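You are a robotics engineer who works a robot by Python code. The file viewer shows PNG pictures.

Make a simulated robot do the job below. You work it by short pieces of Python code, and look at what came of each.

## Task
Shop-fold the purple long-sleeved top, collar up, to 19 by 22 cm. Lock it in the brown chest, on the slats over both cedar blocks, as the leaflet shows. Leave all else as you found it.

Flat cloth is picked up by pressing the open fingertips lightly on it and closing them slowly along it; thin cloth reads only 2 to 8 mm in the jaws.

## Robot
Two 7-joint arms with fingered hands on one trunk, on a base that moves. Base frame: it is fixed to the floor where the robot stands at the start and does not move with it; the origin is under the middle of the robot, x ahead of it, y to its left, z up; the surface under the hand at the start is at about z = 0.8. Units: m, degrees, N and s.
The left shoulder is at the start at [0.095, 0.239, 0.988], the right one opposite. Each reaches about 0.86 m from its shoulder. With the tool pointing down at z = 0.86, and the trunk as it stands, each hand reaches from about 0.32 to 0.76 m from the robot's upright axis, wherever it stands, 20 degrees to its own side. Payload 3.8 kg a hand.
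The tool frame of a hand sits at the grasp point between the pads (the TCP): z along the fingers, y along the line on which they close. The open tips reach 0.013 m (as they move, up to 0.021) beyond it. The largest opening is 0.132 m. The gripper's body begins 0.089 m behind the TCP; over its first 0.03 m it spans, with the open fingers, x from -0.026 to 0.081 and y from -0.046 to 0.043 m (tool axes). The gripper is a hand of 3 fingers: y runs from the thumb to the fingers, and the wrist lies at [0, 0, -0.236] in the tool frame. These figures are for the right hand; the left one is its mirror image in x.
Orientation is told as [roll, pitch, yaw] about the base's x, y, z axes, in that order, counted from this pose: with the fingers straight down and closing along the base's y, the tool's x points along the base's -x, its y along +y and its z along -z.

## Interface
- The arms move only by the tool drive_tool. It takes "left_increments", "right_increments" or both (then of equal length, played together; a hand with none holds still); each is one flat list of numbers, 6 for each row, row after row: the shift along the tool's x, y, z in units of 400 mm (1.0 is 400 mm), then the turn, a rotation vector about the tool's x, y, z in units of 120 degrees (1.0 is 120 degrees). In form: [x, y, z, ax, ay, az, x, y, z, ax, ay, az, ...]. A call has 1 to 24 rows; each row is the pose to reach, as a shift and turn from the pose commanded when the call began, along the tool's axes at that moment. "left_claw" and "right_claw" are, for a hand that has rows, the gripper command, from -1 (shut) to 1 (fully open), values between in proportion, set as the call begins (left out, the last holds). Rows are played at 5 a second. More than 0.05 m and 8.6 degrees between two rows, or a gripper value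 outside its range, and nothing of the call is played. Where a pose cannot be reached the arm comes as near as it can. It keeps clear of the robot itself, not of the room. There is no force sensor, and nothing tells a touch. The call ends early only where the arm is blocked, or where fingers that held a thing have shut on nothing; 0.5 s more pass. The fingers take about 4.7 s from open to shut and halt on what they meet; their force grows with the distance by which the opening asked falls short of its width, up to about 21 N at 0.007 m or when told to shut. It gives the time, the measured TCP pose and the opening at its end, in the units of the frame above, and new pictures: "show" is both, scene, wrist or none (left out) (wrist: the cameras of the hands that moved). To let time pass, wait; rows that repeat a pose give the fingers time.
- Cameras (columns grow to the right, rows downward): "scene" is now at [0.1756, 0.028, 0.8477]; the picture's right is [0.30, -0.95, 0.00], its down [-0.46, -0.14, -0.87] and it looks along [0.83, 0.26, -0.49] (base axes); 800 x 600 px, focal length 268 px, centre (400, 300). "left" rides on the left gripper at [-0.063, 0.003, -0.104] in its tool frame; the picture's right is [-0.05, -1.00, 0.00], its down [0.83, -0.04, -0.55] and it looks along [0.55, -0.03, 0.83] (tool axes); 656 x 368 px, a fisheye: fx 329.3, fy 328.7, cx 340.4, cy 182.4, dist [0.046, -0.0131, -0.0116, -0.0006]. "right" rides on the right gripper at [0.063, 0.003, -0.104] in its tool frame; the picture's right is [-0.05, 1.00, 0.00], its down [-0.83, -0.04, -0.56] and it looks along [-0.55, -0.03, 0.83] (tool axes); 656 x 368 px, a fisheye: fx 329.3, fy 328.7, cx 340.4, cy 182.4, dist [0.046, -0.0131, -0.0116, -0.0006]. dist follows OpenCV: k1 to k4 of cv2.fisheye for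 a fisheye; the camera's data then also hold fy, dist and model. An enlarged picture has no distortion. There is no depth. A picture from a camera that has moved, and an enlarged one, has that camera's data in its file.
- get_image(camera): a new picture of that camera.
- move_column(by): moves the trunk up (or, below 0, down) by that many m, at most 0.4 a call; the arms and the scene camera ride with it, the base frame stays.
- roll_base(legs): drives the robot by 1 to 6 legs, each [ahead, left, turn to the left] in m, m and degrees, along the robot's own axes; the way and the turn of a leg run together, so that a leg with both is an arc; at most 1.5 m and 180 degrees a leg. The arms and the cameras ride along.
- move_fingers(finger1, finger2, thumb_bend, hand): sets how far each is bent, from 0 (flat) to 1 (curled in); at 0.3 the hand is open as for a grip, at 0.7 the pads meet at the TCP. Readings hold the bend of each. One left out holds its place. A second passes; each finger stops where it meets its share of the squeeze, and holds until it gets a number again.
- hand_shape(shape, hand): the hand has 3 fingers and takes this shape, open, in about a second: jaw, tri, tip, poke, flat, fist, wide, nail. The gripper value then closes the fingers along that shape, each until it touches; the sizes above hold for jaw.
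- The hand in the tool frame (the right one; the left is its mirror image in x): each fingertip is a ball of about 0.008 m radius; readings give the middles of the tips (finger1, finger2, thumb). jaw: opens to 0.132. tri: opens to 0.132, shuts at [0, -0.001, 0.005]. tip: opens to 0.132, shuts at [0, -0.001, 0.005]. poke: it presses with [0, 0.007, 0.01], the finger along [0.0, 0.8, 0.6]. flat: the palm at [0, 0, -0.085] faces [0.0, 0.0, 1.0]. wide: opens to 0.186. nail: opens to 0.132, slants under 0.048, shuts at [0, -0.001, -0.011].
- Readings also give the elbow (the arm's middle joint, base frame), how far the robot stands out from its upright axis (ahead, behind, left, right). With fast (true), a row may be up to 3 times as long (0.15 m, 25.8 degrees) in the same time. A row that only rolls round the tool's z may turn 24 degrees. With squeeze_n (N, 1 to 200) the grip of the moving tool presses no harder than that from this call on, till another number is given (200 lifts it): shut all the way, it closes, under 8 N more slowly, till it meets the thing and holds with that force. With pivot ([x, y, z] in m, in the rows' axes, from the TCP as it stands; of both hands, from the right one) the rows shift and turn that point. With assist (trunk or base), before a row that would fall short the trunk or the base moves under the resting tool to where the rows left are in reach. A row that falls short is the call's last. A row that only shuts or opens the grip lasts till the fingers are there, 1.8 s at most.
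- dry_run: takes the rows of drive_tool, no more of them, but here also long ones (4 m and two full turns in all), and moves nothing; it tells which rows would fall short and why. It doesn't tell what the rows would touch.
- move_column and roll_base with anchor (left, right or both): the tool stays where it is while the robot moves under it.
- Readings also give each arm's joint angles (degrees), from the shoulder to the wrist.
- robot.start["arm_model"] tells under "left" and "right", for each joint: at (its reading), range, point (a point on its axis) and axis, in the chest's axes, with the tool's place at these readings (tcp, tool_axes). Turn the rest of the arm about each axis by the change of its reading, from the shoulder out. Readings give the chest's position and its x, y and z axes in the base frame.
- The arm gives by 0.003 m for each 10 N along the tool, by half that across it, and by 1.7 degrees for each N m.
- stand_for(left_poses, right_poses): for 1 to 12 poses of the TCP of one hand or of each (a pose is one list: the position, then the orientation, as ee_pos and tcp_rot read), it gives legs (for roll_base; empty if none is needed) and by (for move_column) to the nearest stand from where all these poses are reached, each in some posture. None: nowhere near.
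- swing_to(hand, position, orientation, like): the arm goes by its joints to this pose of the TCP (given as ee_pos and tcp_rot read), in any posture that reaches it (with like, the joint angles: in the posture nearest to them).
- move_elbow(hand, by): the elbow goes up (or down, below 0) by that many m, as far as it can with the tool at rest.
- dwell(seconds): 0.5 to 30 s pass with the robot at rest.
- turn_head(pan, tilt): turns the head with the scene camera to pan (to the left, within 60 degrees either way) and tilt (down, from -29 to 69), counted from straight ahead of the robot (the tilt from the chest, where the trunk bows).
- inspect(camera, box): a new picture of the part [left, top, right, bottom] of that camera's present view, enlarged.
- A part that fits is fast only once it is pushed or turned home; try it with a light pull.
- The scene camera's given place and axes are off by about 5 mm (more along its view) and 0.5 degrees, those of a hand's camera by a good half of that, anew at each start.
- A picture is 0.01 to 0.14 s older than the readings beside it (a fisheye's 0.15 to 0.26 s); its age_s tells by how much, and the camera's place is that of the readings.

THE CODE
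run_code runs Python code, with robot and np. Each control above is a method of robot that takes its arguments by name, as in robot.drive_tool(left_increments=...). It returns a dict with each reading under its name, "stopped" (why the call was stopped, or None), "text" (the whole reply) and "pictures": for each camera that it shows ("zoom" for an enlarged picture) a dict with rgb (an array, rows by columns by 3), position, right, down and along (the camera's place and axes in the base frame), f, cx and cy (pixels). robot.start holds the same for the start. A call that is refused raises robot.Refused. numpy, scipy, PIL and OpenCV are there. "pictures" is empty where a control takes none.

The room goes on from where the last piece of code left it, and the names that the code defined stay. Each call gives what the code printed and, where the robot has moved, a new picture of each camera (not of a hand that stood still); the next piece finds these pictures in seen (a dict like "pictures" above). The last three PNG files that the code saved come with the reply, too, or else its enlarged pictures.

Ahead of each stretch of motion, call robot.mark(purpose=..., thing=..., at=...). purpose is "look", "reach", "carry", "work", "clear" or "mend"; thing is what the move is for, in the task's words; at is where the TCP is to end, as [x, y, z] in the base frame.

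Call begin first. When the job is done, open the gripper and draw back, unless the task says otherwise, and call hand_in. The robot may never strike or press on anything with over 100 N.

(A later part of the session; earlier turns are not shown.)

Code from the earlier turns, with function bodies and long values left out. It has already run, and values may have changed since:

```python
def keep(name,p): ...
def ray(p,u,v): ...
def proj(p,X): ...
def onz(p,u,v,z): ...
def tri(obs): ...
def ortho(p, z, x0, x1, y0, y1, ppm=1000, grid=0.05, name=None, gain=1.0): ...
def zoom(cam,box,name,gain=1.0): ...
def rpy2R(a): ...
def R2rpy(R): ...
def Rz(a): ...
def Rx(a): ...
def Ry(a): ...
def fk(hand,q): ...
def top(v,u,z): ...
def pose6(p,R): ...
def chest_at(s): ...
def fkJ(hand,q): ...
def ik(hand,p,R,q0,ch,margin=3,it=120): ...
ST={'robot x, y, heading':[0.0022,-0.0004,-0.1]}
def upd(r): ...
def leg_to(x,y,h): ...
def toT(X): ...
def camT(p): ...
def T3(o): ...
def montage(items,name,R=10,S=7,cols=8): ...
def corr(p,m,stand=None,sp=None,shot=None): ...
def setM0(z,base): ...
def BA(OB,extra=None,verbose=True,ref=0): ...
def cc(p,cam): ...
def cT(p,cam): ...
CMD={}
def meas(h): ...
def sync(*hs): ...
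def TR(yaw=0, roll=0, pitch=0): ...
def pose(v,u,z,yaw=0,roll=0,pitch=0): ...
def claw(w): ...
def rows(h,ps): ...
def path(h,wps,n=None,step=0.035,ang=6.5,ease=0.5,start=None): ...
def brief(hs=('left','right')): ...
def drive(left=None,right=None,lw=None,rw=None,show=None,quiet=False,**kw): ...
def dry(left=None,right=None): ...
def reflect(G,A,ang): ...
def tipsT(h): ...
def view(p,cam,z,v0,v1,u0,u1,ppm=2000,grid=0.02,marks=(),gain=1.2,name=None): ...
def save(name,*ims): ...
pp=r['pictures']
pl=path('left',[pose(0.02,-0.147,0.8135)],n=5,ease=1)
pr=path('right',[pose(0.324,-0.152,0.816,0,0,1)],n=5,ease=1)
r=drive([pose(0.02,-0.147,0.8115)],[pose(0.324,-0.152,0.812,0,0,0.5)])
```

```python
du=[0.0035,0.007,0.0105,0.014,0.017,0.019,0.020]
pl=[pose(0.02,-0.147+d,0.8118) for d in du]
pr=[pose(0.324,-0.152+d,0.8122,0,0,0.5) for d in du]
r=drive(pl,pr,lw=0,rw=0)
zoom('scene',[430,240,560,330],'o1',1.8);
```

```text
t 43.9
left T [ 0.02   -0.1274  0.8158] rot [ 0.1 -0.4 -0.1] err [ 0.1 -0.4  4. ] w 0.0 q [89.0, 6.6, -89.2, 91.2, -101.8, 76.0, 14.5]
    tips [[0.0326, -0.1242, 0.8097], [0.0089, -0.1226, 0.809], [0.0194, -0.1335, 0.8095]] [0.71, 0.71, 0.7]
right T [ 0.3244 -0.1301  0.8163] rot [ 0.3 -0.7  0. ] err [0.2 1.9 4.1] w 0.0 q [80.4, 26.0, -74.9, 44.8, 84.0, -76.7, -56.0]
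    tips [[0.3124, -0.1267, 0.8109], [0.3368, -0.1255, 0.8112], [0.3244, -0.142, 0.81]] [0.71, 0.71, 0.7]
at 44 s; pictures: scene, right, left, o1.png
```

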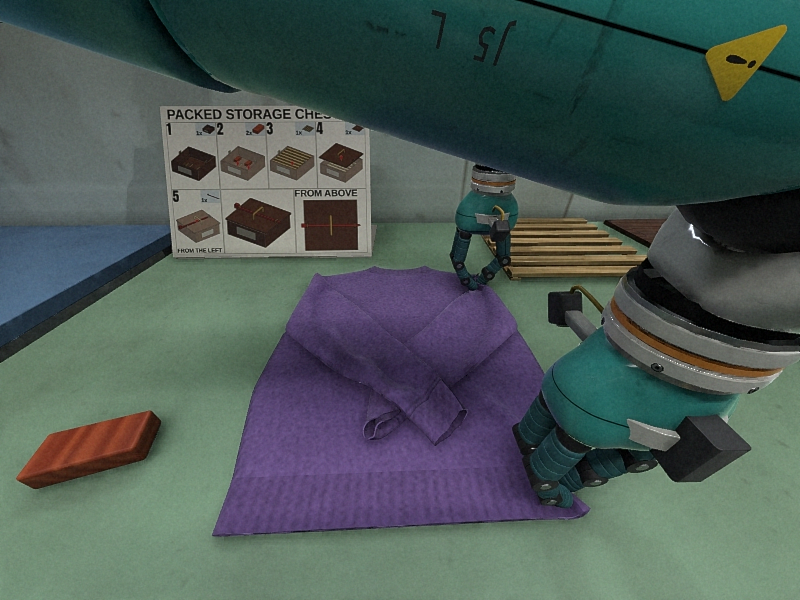

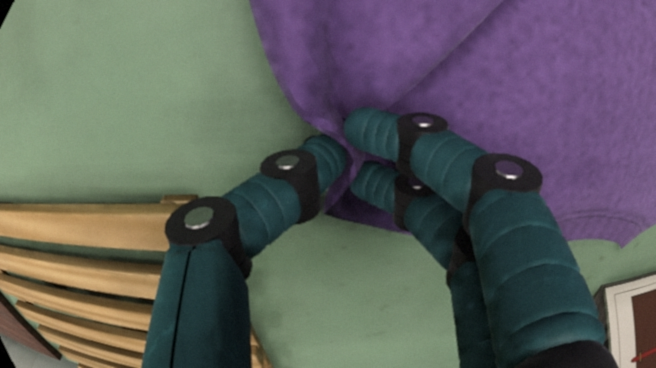

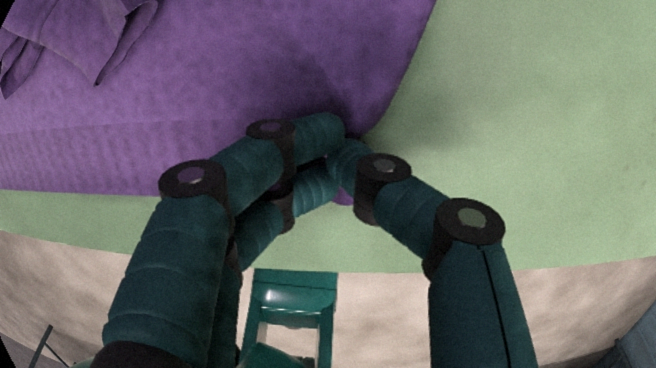

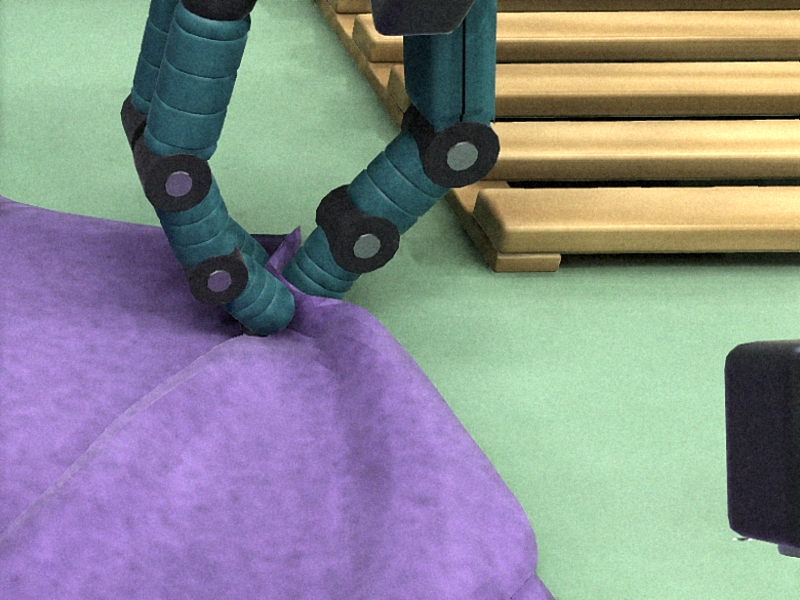

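```python
robot.mark(purpose="work", thing="fold the right side of the purple top", at=top(0.349,-0.06,0.832).tolist())
pl=path('left',[pose(0.019,-0.125,0.832,0,-2),pose(0.018,-0.105,0.85,0,-10),pose(0.018,-0.08,0.848,0,-18),pose(0.018,-0.06,0.831,0,-25)],n=16,ease=0.8)
pr=path('right',[pose(0.335,-0.128,0.833,0,-2,5),pose(0.347,-0.106,0.852,0,-10,11),pose(0.349,-0.08,0.85,0,-18,16),pose(0.349,-0.058,0.833,0,-25,19)],n=16,ease=0.8)
dry(pl,pr)
r=drive(pl,pr)
```

```text
every row is in reach
t 47.8
left T [ 0.0183 -0.0607  0.8309] rot [-25.1  -0.1  -0. ] err [ 0.4 -0.7 -0.1] w 0.0 q [75.8, 34.9, -86.4, 119.9, -119.1, 56.2, 15.5]
    tips [[0.0303, -0.0612, 0.8271], [0.0066, -0.0623, 0.8283], [0.0195, -0.0635, 0.832]] [0.73, 0.74, 0.72]
right T [ 0.3496 -0.0574  0.834 ] rot [-25.  -18.9  -0.1] err [0.5 0.7 1. ] w 0.0 q [88.9, 2.7, -90.0, 29.5, 65.8, -79.2, -34.6]
    tips [[0.3395, -0.0569, 0.825], [0.3626, -0.0567, 0.8327], [0.3499, -0.068, 0.8337]] [0.72, 0.72, 0.7]
at 48 s; pictures: scene, right, left
```

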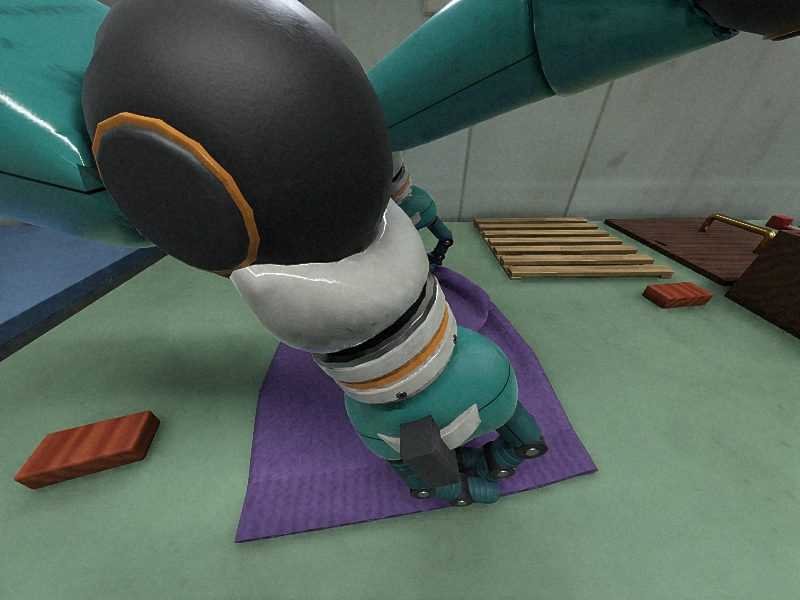

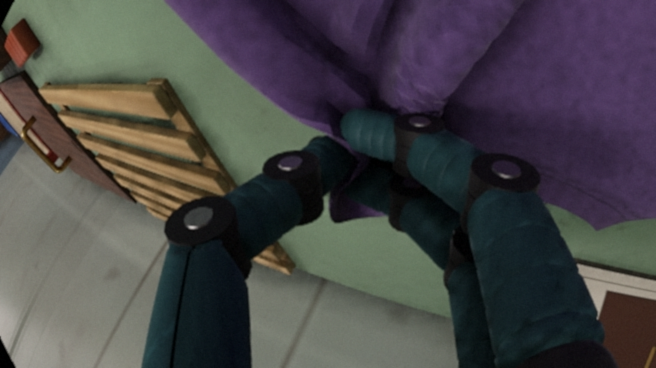

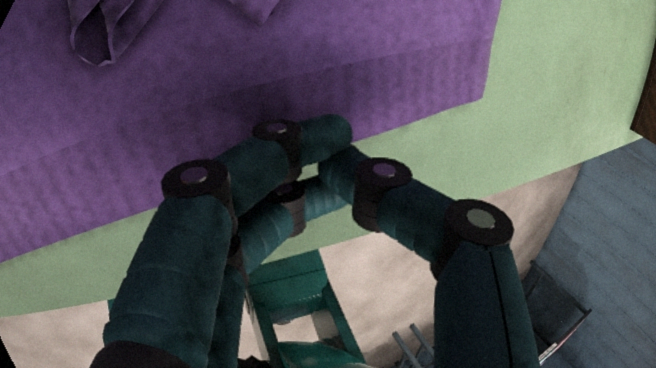

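```python
save('o1',view(seen['scene'],'scene',0.805,-0.06,0.46,-0.25,0.22,ppm=1300,grid=0.05,gain=1.5),view(seen['left'],'left',0.805,-0.06,0.2,-0.22,0.1,ppm=1300,grid=0.05,gain=1.5))
view(seen['right'],'right',0.81,0.2,0.46,-0.22,0.12,ppm=2000,grid=0.02,gain=1.8,name='o2')
zoom('scene',[400,220,620,500],'o3',1.8);
```

```text
at 48 s; pictures: o1.png, o2.png, o3.png
```

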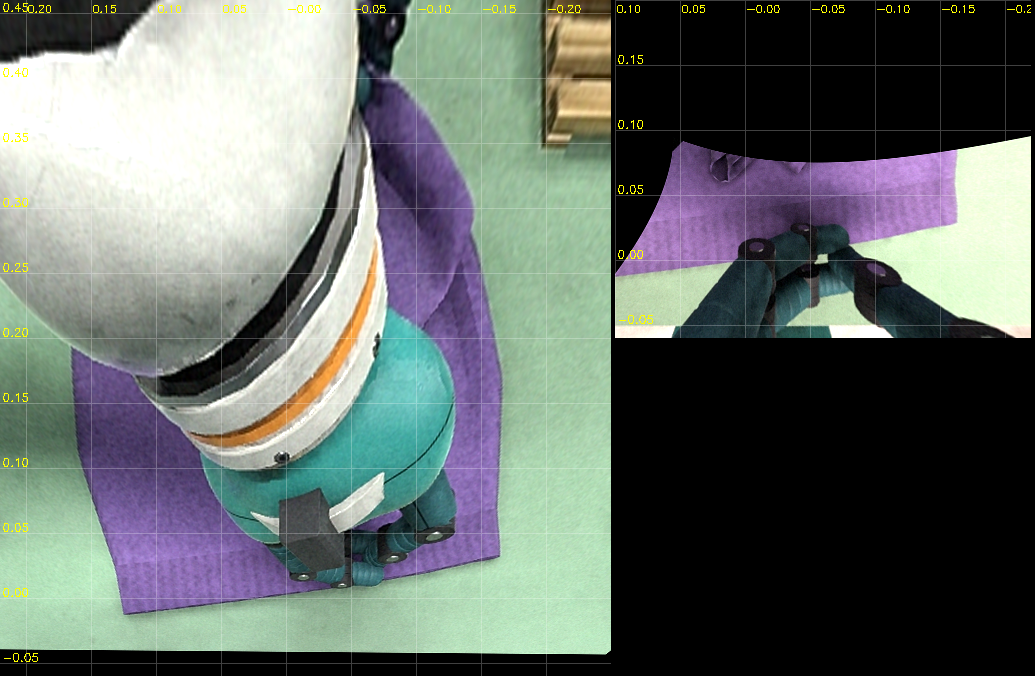

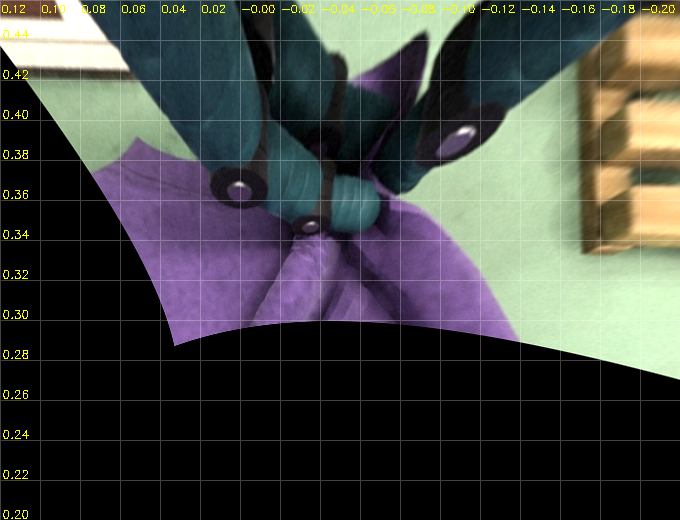

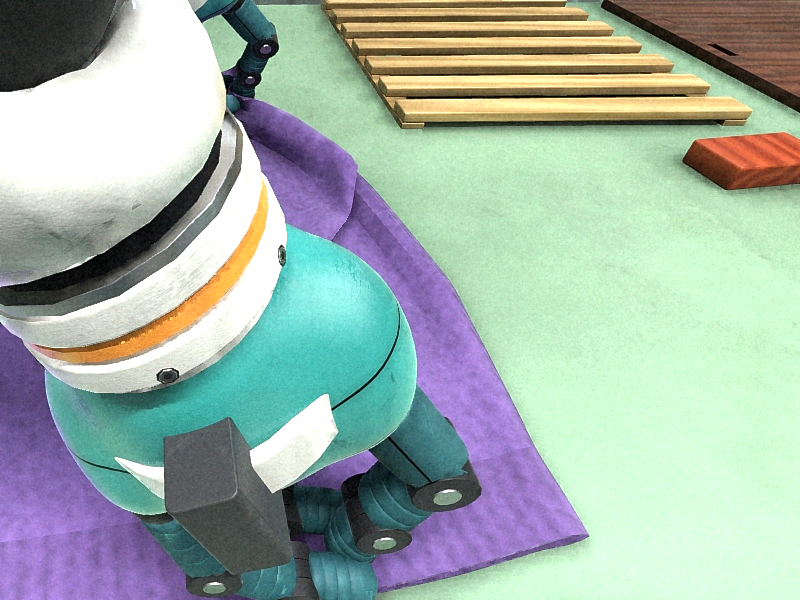

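```python
robot.mark(purpose="mend", thing="the right hem corner of the purple top", at=top(0.055,-0.146,0.828).tolist())
pl=path('left',[pose(0.028,-0.085,0.842,2,-16),pose(0.048,-0.132,0.842,6,-3),pose(0.055,-0.146,0.828,8,2)],n=11,ease=0.8)
r=drive(pl,lw=0.032,show='both')
pp=r['pictures']
save('o1',view(pp['left'],'left',0.804,-0.02,0.14,-0.23,-0.05,marks=tipsT('left')),view(pp['scene'],'scene',0.806,-0.05,0.45,-0.22,0.22,ppm=1200,grid=0.05,gain=1.5))
```

```text
t 49.5
left T [ 0.0345 -0.1017  0.8427] rot [-11.4   0.7   3.3] err [-27.2  40.6  14.7] w 0.0332 q [85.3, 20.3, -85.1, 105.2, -106.6, 69.4, 17.7]
    tips [[0.0447, -0.0779, 0.8317], [0.0211, -0.0785, 0.8319], [0.0356, -0.1287, 0.844]] [0.6, 0.6, 0.6]
at 49 s; pictures: scene, left, o1.png
```

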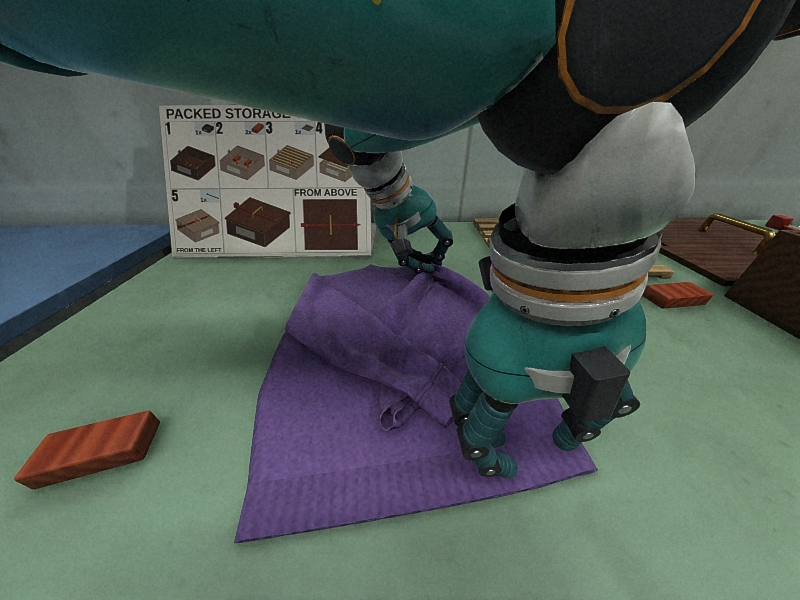

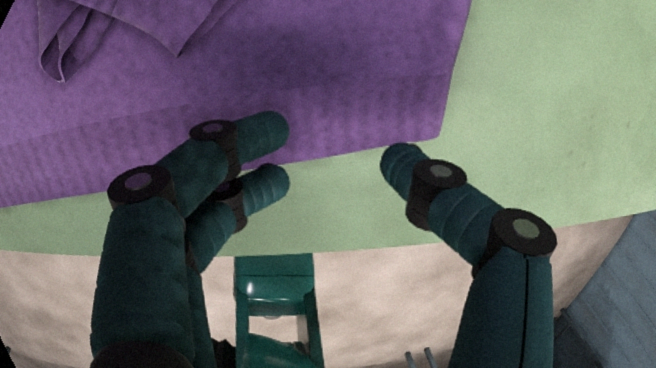

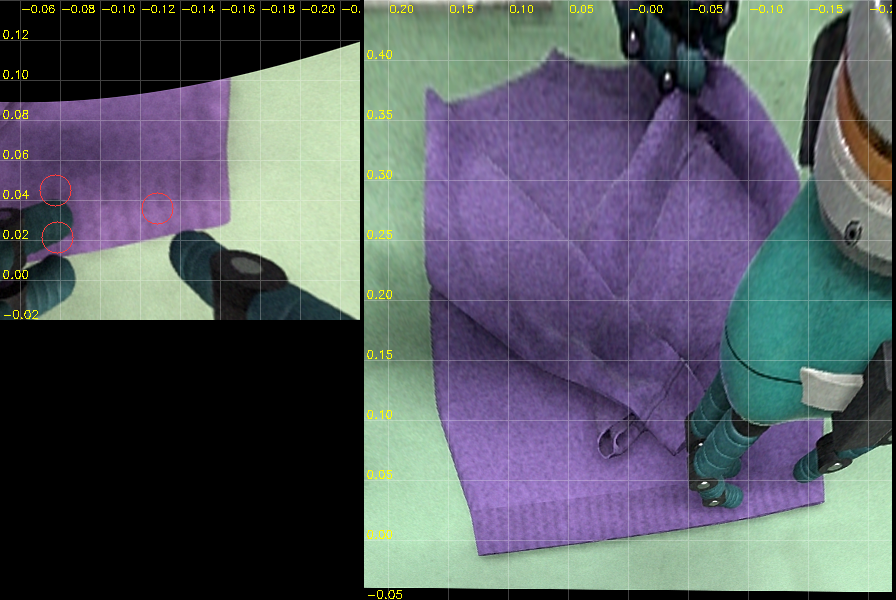

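```python
print(r['text'])
```

```text
time: 49.5
left_ee_pos: [0.2032, 0.3185, 0.8427]
left_tcp_rot: [-11.4, 0.7, 12.2]
left_grip_width: 0.0332
left_shape: jaw
left_bend: [0.6, 0.6, 0.6]
left_fingertips: [[-0.0117, 0.0249, 0.0061], [0.0119, 0.0256, 0.006], [0.0004, -0.0267, 0.0041]]
left_joint angles: [85.3, 20.3, -85.1, 105.2, -106.6, 69.4, 17.7]
left_elbow: [0.191, 0.6579, 1.1309]
left hand out of reach, approached as far as the arm can: row 6 (row 6: the arm would meet the other arm; short by 0.007 m and 2.0 degrees)
right_ee_pos: [0.5077, 0.4112, 0.8339]
right_tcp_rot: [-25.0, -18.9, 8.9]
right_grip_width: 0.0
right_shape: jaw
right_bend: [0.72, 0.72, 0.7]
right_fingertips: [[0.0125, 0.0027, 0.0045], [-0.0119, 0.003, 0.0046], [-0.0002, -0.0094, 0.0048]]
right_joint angles: [88.9, 2.7, -90.0, 29.6, 65.8, -79.2, -34.6]
right_elbow: [0.2259, 0.292, 1.123]
left joints allow a turn about the tool's z of: [190.0, -190.0]
trunk travel left (down, up): [-0.482, 0.0]
robot x, y, heading: [-0.1106, 0.3742, 8.3]
stands out: [0.65, 0.28, 0.32, 0.32]
chest position: [-0.1302, 0.3752, 1.1833]
chest axes: [[0.9821, 0.1445, -0.1206], [-0.1456, 0.9893, -0.0003], [0.1193, 0.0178, 0.9927]]
head pan, tilt: [0.0, 35.0]
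at 49 s; pictures: none, as the robot has not moved
```

```python
def drive(left=None,right=None,lw=None,rw=None,show=None,quiet=False,**kw):
    n=max(len(left or[]),len(right or[]));r=None
    seq={h:(list(p)+[p[-1]]*(n-len(p))) for h,p in(('left',left),('right',right)) if p}
    k=int(np.ceil(n/24));cuts=[round(i*n/k) for i in range(k+1)]
    for i in range(k):
        a=dict(kw)
        for h in seq:a[h+'_increments']=rows(h,seq[h][cuts[i]:cuts[i+1]])
        if i==0:
            if lw is not None:a['left_claw']=claw(lw)
            if rw is not None:a['right_claw']=claw(rw)
        if show and i==k-1:a['show']=show
        r=upd(robot.drive_tool(**a))
        for h in seq:CMD[h]=seq[h][cuts[i+1]-1]
        odd=[l for l in r['text'].split('\n') if l.split(':')[0] not in r and not l.startswith('at ')]
        if odd:print('NOTE',odd)
        if r['stopped'] or 'out of reach' in r['text']:
            print('STOPPED',r['stopped']);sync(*seq);r['bad']=True;break
    if not quiet:print('t',ST['time']);brief(tuple(seq))
    return r
sync('left')
robot.mark(purpose="mend", thing="the right side of the purple top", at=top(0.055,-0.146,0.835).tolist())
pr=path('right',[pose(0.342,-0.10,0.842,0,-10,11),pose(0.328,-0.138,0.826,0,0,3)],n=12,ease=0.8)
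pl=[CMD['left']]*3+path('left',[pose(0.048,-0.132,0.842,6,-3),pose(0.054,-0.146,0.835,8,2)],n=9,ease=0.8)
dry(pl,pr)
r=drive(pl,pr,show='both')
pp=r['pictures']
save('o1',view(pp['left'],'left',0.804,-0.02,0.14,-0.23,-0.05,marks=tipsT('left')),view(pp['scene'],'scene',0.806,-0.05,0.45,-0.22,0.22,ppm=1200,grid=0.05,gain=1.5))
```

```text
every row is in reach
t 52.4
left T [ 0.0542 -0.1466  0.8341] rot [ 1.9 -0.5  8.3] err [ 0.3 -0.6 -0.9] w 0.0319 q [91.0, 3.5, -85.8, 80.8, -98.0, 79.6, 15.0]
    tips [[0.0629, -0.1205, 0.829], [0.0392, -0.1246, 0.8293], [0.058, -0.1712, 0.8298]] [0.6, 0.6, 0.6]
right T [ 0.3286 -0.1381  0.8265] rot [-0.1 -3.1 -0.1] err [ 0.6 -0.1  0.5] w 0.0 q [81.3, 29.6, -77.0, 50.7, 84.0, -74.9, -52.8]
    tips [[0.3163, -0.1354, 0.8213], [0.3407, -0.1352, 0.8225], [0.3289, -0.1474, 0.8209]] [0.72, 0.72, 0.7]
at 52 s; pictures: scene, right, left, o1.png
```

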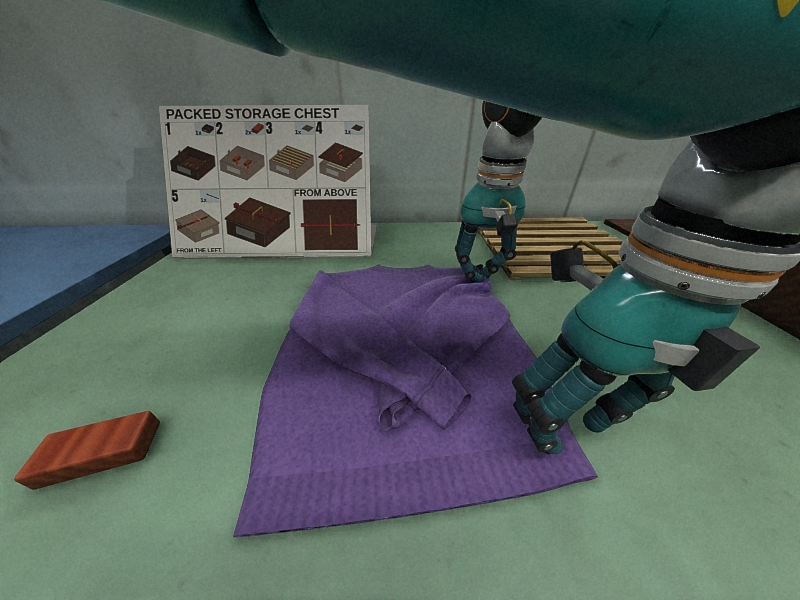

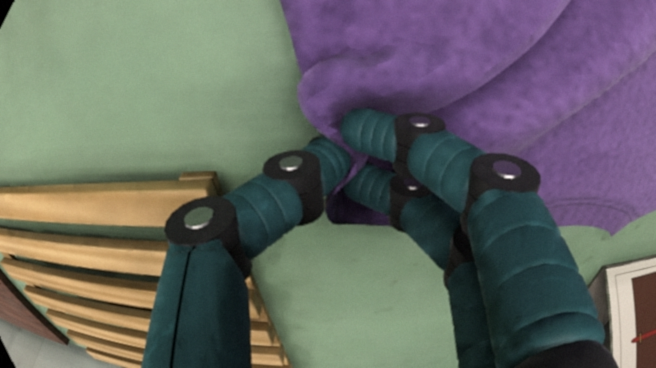

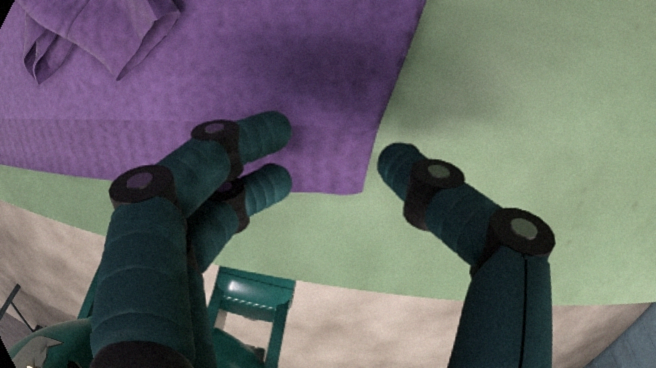

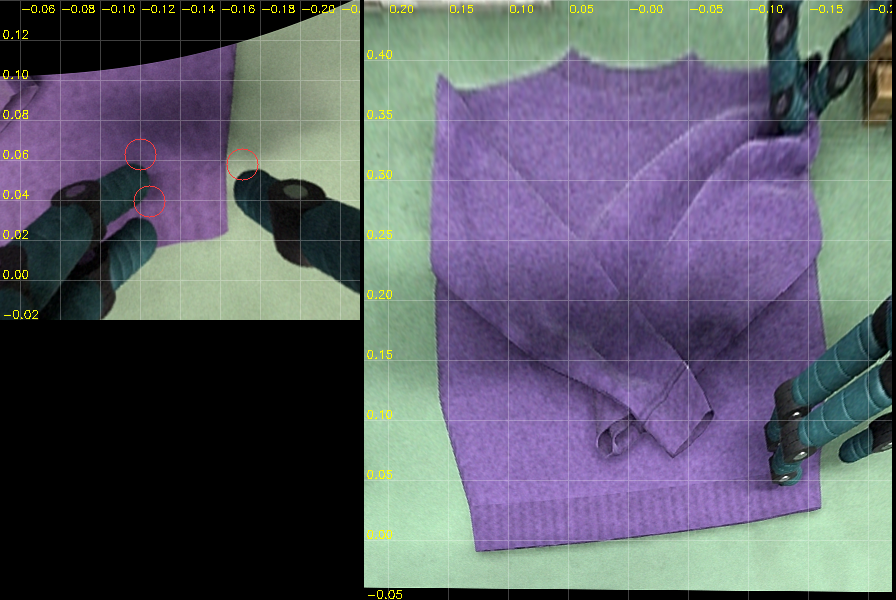

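```python
robot.mark(purpose="mend", thing="pinch the right hem corner of the purple top", at=top(0.045,-0.131,0.812).tolist())
r=drive(path('left',[pose(0.047,-0.149,0.8112,6,2)],n=4,ease=1))
du=[0.0035,0.007,0.0105,0.014,0.0165,0.018,0.018]
pl=[pose(0.047-0.1*d,-0.149+d,0.8115,6,2) for d in du]
r=drive(pl,lw=0)
zoom('left',[260,90,440,230],'o1',1.8);
zoom('scene',[500,400,640,510],'o2',1.8);
```

```text
t 53.4
left T [ 0.0489 -0.1493  0.8146] rot [ 2.  -0.7  6.3] err [ 1.9 -0.   3.4] w 0.0321 q [89.5, 1.9, -87.6, 79.4, -99.5, 78.0, 13.4]
    tips [[0.0587, -0.1241, 0.811], [0.0346, -0.127, 0.8105], [0.0517, -0.174, 0.8102]] [0.6, 0.6, 0.6]
t 55.3
left T [ 0.0461 -0.1321  0.8158] rot [ 1.7 -0.6  6.2] err [ 1.  -0.9  4.3] w 0.0 q [89.1, 5.2, -88.0, 84.4, -100.1, 77.7, 15.2]
    tips [[0.0578, -0.1257, 0.8105], [0.0332, -0.1287, 0.8096], [0.0476, -0.1441, 0.8095]] [0.71, 0.71, 0.7]
at 55 s; pictures: scene, left, o1.png, o2.png
```

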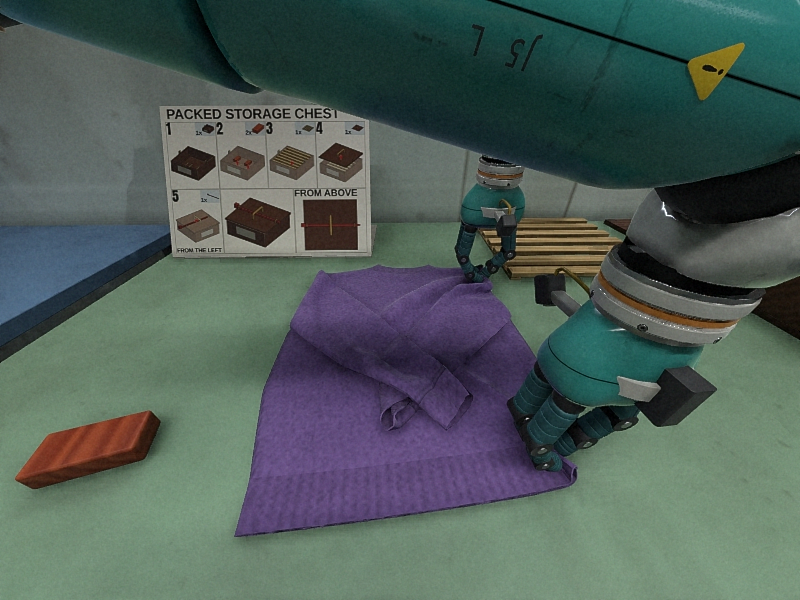

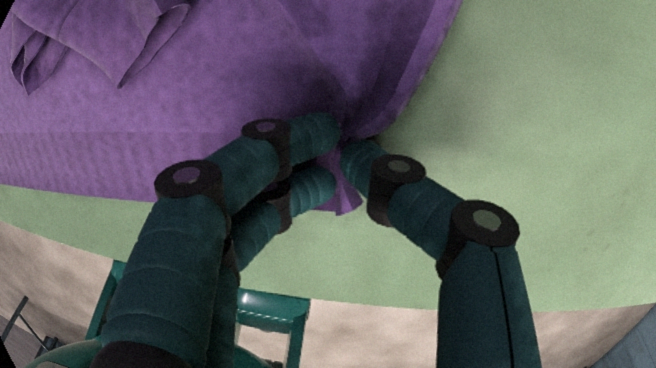

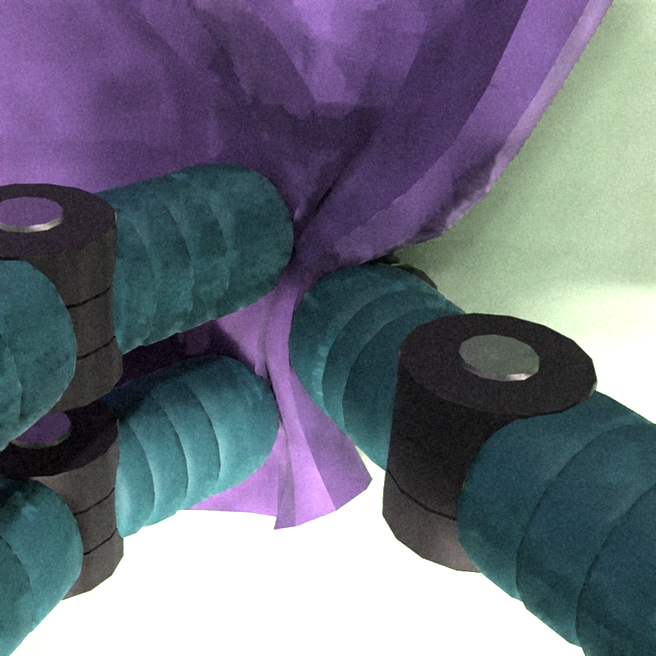

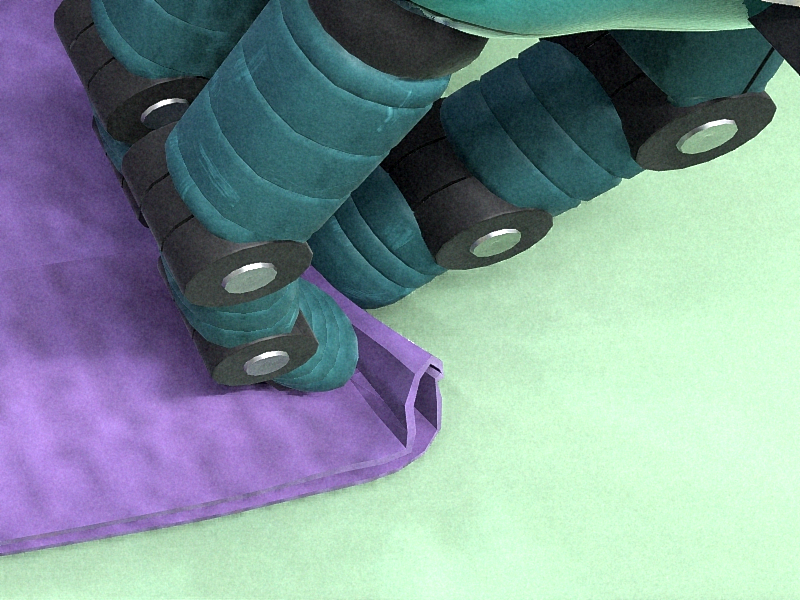

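```python
robot.mark(purpose="work", thing="fold the right side of the purple top", at=top(0.336,-0.112,0.85).tolist())
pl=path('left',[pose(0.036,-0.128,0.83,4,0),pose(0.023,-0.108,0.848,0,-5)],n=9,ease=0.8)
pr=path('right',[pose(0.332,-0.133,0.836,0,-2,5),pose(0.338,-0.112,0.852,0,-6,8)],n=9,ease=0.8)
dry(pl,pr)
r=drive(pl,pr)
zoom('scene',[330,240,630,530],'o1',1.7);
```

```text
every row is in reach
t 57.6
left T [ 0.0241 -0.109   0.8478] rot [-4.8 -0.3  0.1] err [ 1.2 -0.8 -0.2] w 0.0 q [89.1, 14.8, -85.9, 101.4, -102.6, 74.8, 16.4]
    tips [[0.0362, -0.1052, 0.8429], [0.0119, -0.1056, 0.8429], [0.0237, -0.1164, 0.8443]] [0.71, 0.72, 0.7]
right T [ 0.3385 -0.1118  0.8529] rot [-6.  -8.1 -0.1] err [0.4 0.3 0.9] w 0.0 q [85.5, 26.7, -79.6, 53.3, 78.3, -76.7, -44.2]
    tips [[0.3268, -0.1095, 0.8464], [0.3509, -0.1093, 0.8497], [0.3392, -0.1216, 0.8484]] [0.72, 0.72, 0.7]
at 58 s; pictures: scene, right, left, o1.png
```

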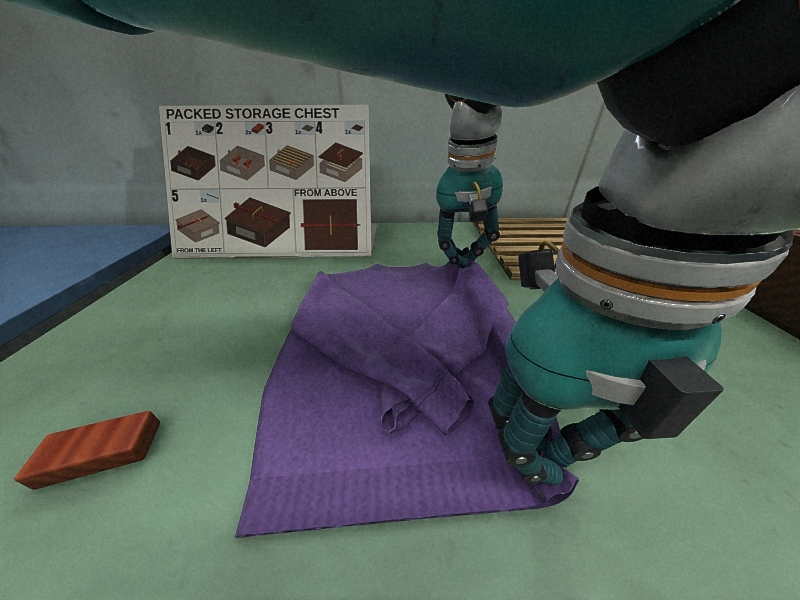

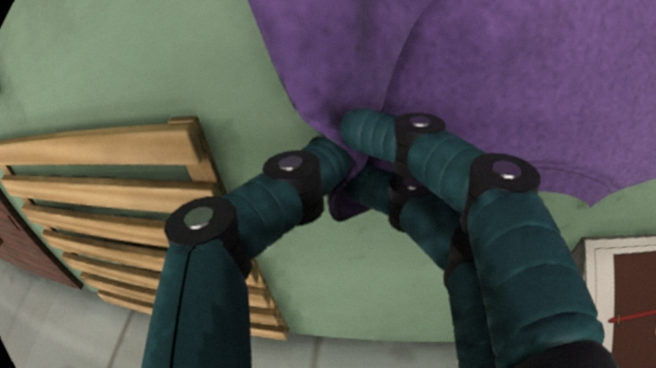

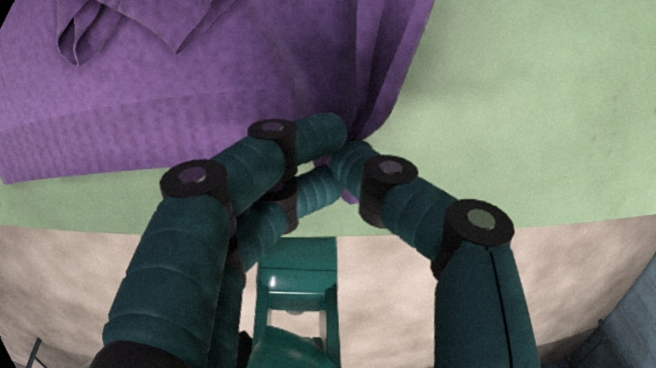

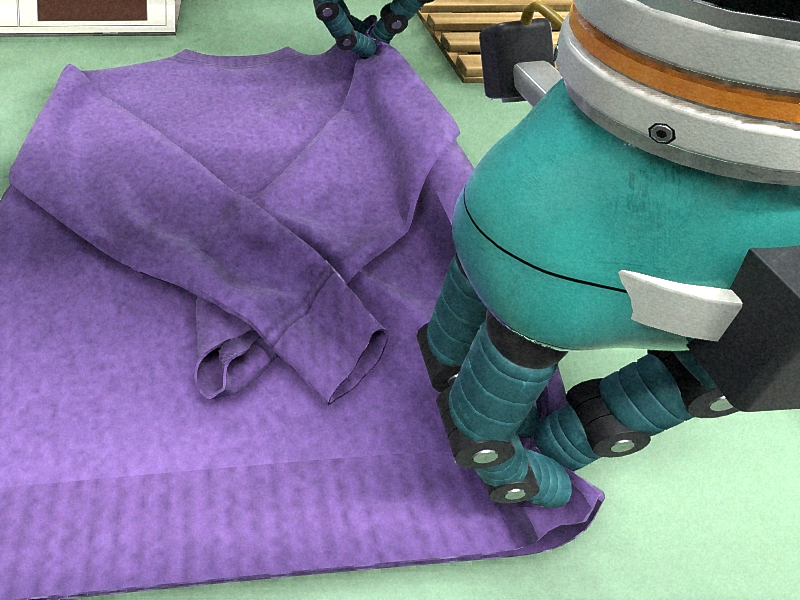

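```python
pl=path('left',[pose(0.018,-0.104,0.85,0,-7)],n=4,ease=0.8)
pr=path('right',[pose(0.350,-0.108,0.855,0,-8,11)],n=4,ease=0.8)
r=drive(pl,pr)
zoom('scene',[330,240,630,530],'o1',1.7);
```

```text
t 58.7
left T [ 0.0189 -0.1045  0.8494] rot [-6.8 -0.4  0.2] err [ 1.  -0.4 -0.6] w 0.0 q [88.3, 16.7, -85.8, 104.6, -104.3, 73.5, 18.0]
    tips [[0.031, -0.1009, 0.8444], [0.0068, -0.1013, 0.8444], [0.0186, -0.1121, 0.8462]] [0.71, 0.72, 0.7]
right T [ 0.3498 -0.1078  0.8551] rot [ -8.2 -10.9   0.2] err [-0.2  0.2  0.1] w 0.0 q [86.5, 24.6, -80.7, 51.2, 75.7, -75.9, -43.1]
    tips [[0.3384, -0.1058, 0.848], [0.3624, -0.1054, 0.8525], [0.3507, -0.1178, 0.851]] [0.72, 0.72, 0.7]
at 59 s; pictures: scene, right, left, o1.png
```

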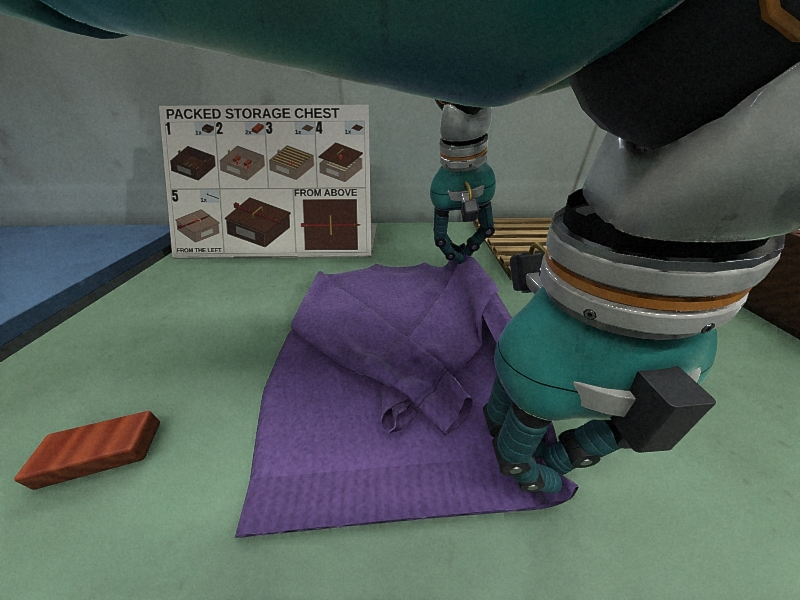

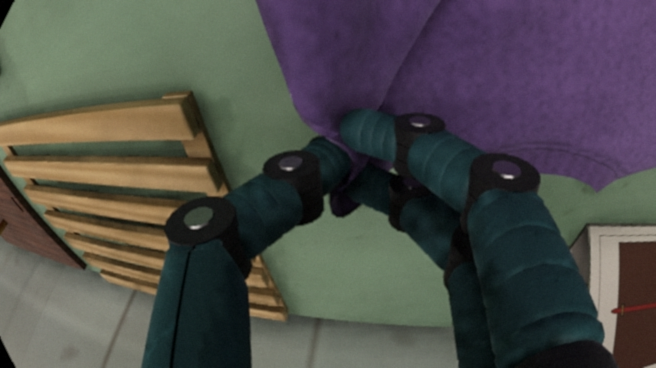

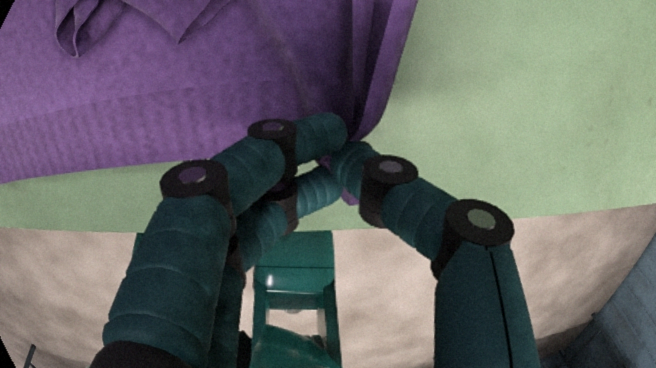

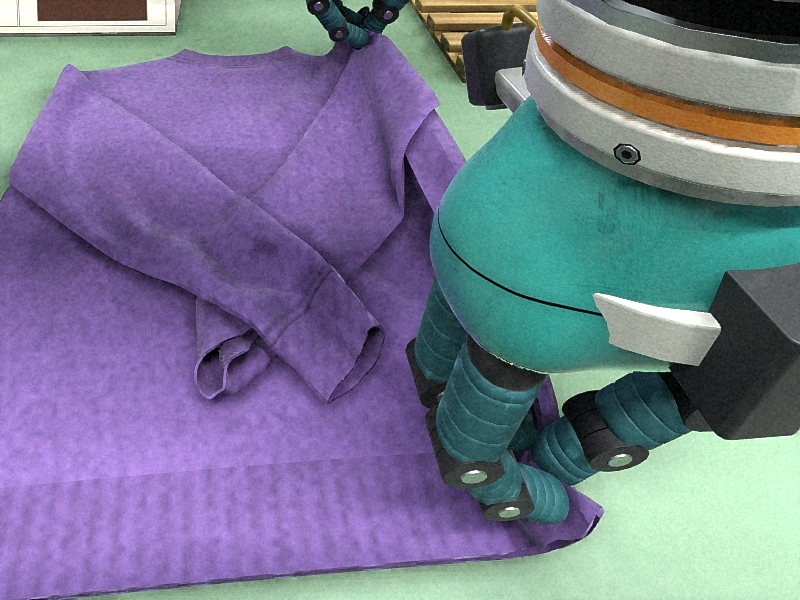

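```python
robot.mark(purpose="work", thing="fold the right side of the purple top", at=top(0.352,-0.058,0.834).tolist())
pl=path('left',[pose(0.017,-0.086,0.845,0,-16),pose(0.017,-0.072,0.829,0,-25)],n=9,ease=0.8)
pr=path('right',[pose(0.352,-0.08,0.851,0,-17,16),pose(0.352,-0.058,0.834,0,-25,19)],n=9,ease=0.8)
dry(pl,pr)
r=drive(pl,pr)
zoom('scene',[380,230,620,530],'o1',1.7);
```

```text
every row is in reach
t 61.2
left T [ 0.0181 -0.073   0.8282] rot [-25.   -0.3   0.1] err [ 1.2 -0.8 -0.8] w 0.0 q [76.4, 32.6, -87.0, 118.1, -119.6, 56.1, 16.7]
    tips [[0.0302, -0.0711, 0.8223], [0.0059, -0.0715, 0.8225], [0.0177, -0.0812, 0.8275]] [0.72, 0.72, 0.7]
right T [ 0.352  -0.0575  0.8348] rot [-24.9 -19.2  -0.2] err [-0.1  0.5  0.8] w 0.0 q [88.7, 1.7, -89.0, 27.4, 64.8, -78.9, -35.5]
    tips [[0.3419, -0.0569, 0.8258], [0.365, -0.0568, 0.8336], [0.3525, -0.0683, 0.8337]] [0.72, 0.72, 0.7]
at 61 s; pictures: scene, right, left, o1.png
```

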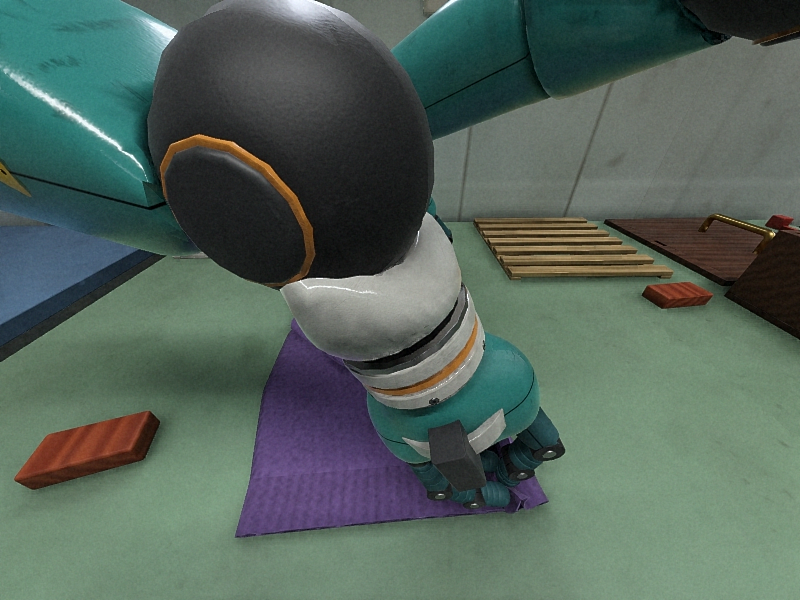

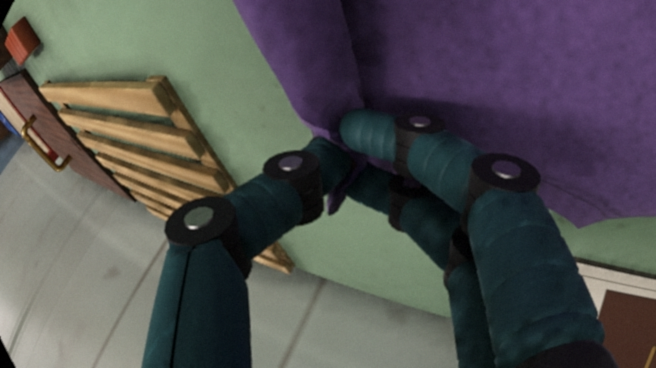

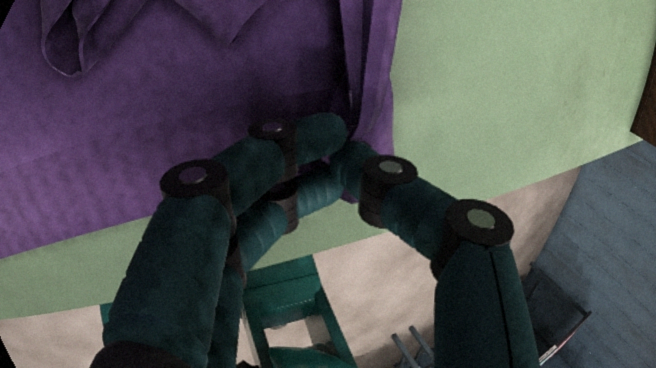

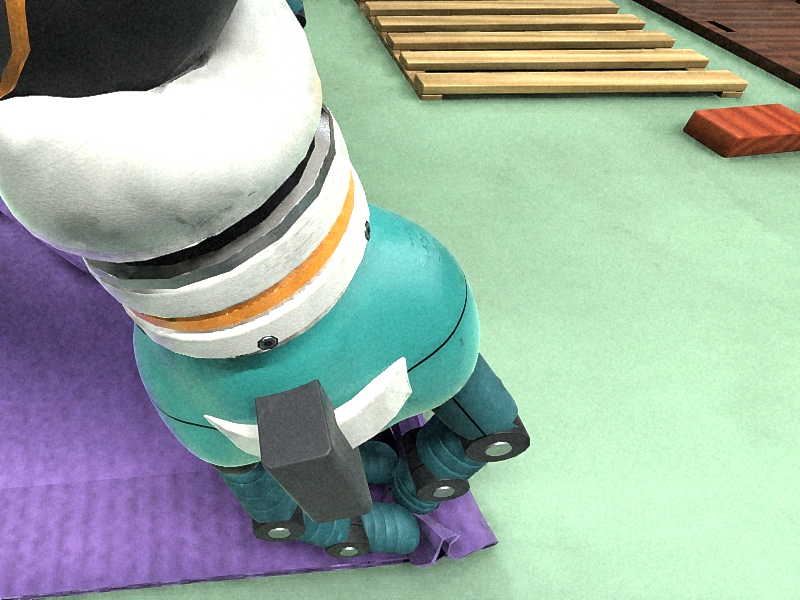

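```python
save('o1',view(seen['left'],'left',0.806,-0.03,0.13,-0.18,0.0,ppm=2200,gain=1.6),view(seen['right'],'right',0.81,0.26,0.44,-0.16,0.08,ppm=2200,gain=1.8),view(seen['scene'],'scene',0.804,-0.03,0.13,-0.18,0.0,ppm=2200,gain=1.6))
zoom('left',[280,0,440,220],'o2',1.8);zoom('right',[200,0,420,230],'o3',1.8);
```

```text
at 61 s; pictures: o1.png, o2.png, o3.png
```

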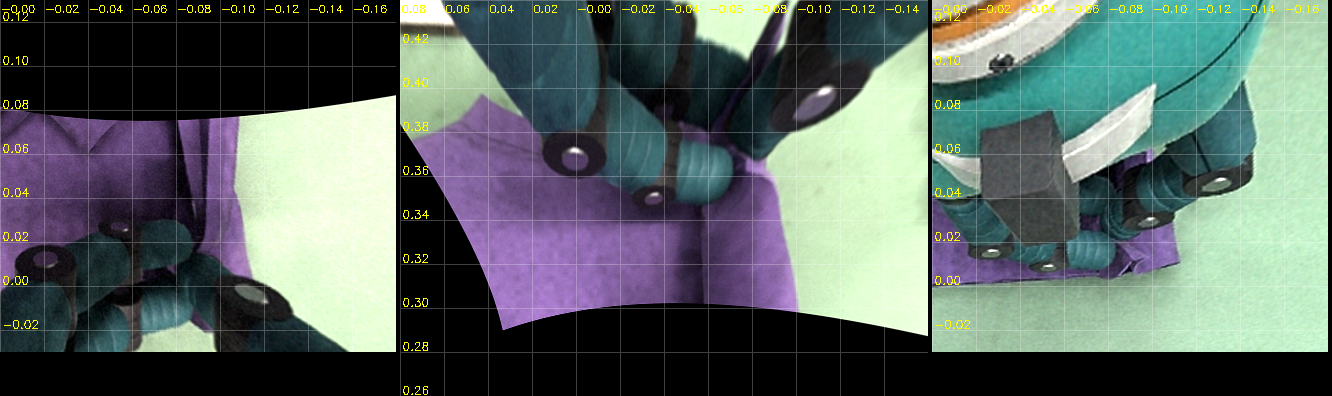

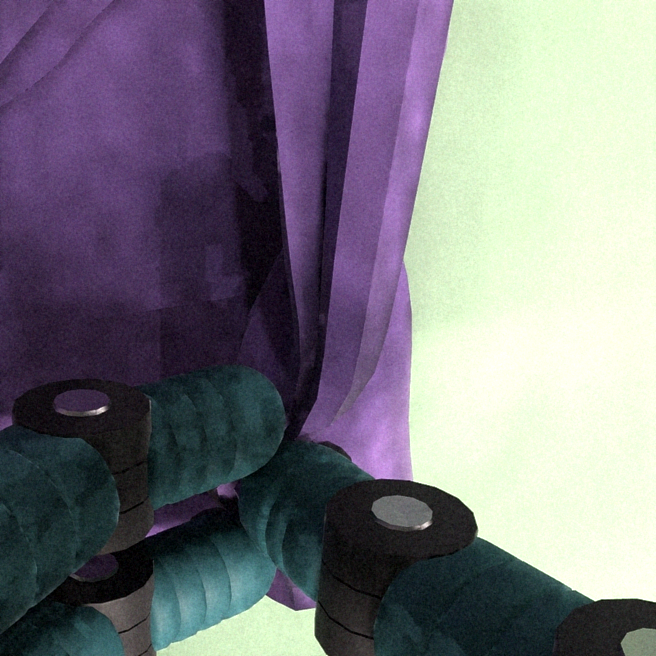

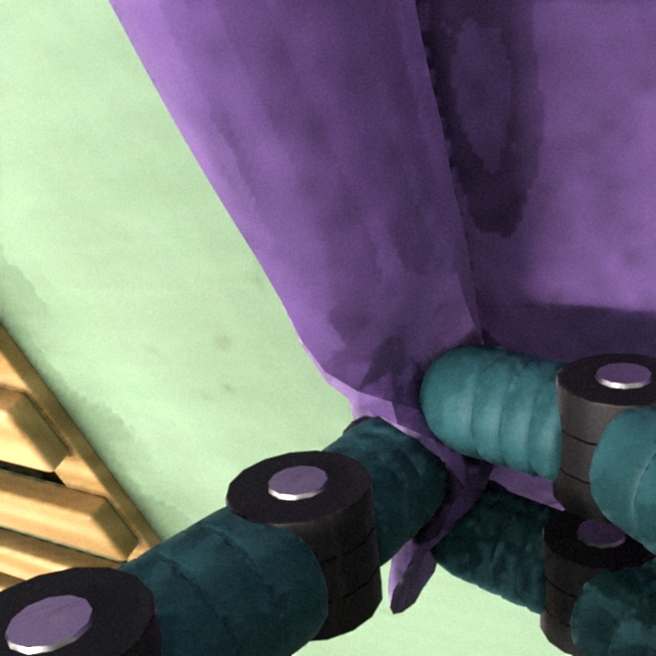

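```python
robot.mark(purpose="clear", thing="the right side of the purple top", at=top(0.33,-0.07,0.89).tolist())
pl=[pose(0.017,-0.071,0.830,0,-24),pose(0.017,-0.068,0.831,0,-22),pose(0.017,-0.064,0.831,0,-20),pose(0.017,-0.058,0.832,0,-18),pose(0.017,-0.05,0.832,0,-16),pose(0.017,-0.04,0.833,0,-14)]
pl+=path('left',[pose(0.02,0.0,0.86,0,-10),pose(0.07,0.14,0.91,0,-4),pose(0.18,0.22,0.92,0,0)],n=14,start=pl[-1])
pr=[pose(0.351,-0.057,0.835,0,-24,19),pose(0.350,-0.055,0.837,0,-22,19),pose(0.349,-0.052,0.838,0,-20,18),pose(0.349,-0.048,0.839,0,-18,18),pose(0.348,-0.042,0.840,0,-16,18),pose(0.347,-0.034,0.842,0,-14,18)]
pr+=path('right',[pose(0.33,-0.03,0.875,0,-8,14),pose(0.27,-0.12,0.91,0,0,5)],n=14,start=pr[-1])
dry(pl,pr)
r=drive(pl,pr,lw=0.032,rw=0.032)
zoom('scene',[220,240,620,540],'o1',1.7);
view(robot.get_image(camera='scene')['pictures']['scene'],'scene',0.806,-0.05,0.47,-0.22,0.22,ppm=1400,grid=0.05,gain=1.6,name='o2');
```

```text
every row is in reach
t 65.7
left T [0.18   0.22   0.9207] rot [ 0.1 -0.1  0.1] err [-0.  -0.   0.7] w 0.0316 q [88.1, 64.9, -85.0, 105.1, -86.9, 75.7, -31.4]
    tips [[0.1923, 0.2447, 0.9163], [0.1676, 0.2432, 0.9157], [0.1796, 0.1958, 0.9165]] [0.6, 0.61, 0.61]
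right T [ 0.2701 -0.1195  0.9104] rot [-0.2 -5.1  0. ] err [0.1 0.5 0.4] w 0.0327 q [85.9, 42.2, -76.0, 80.6, 84.2, -80.9, -34.2]
    tips [[0.2582, -0.0956, 0.9041], [0.2826, -0.0957, 0.9065], [0.2706, -0.1449, 0.9064]] [0.6, 0.6, 0.6]
at 66 s; pictures: scene, right, left, o1.png, o2.png
```

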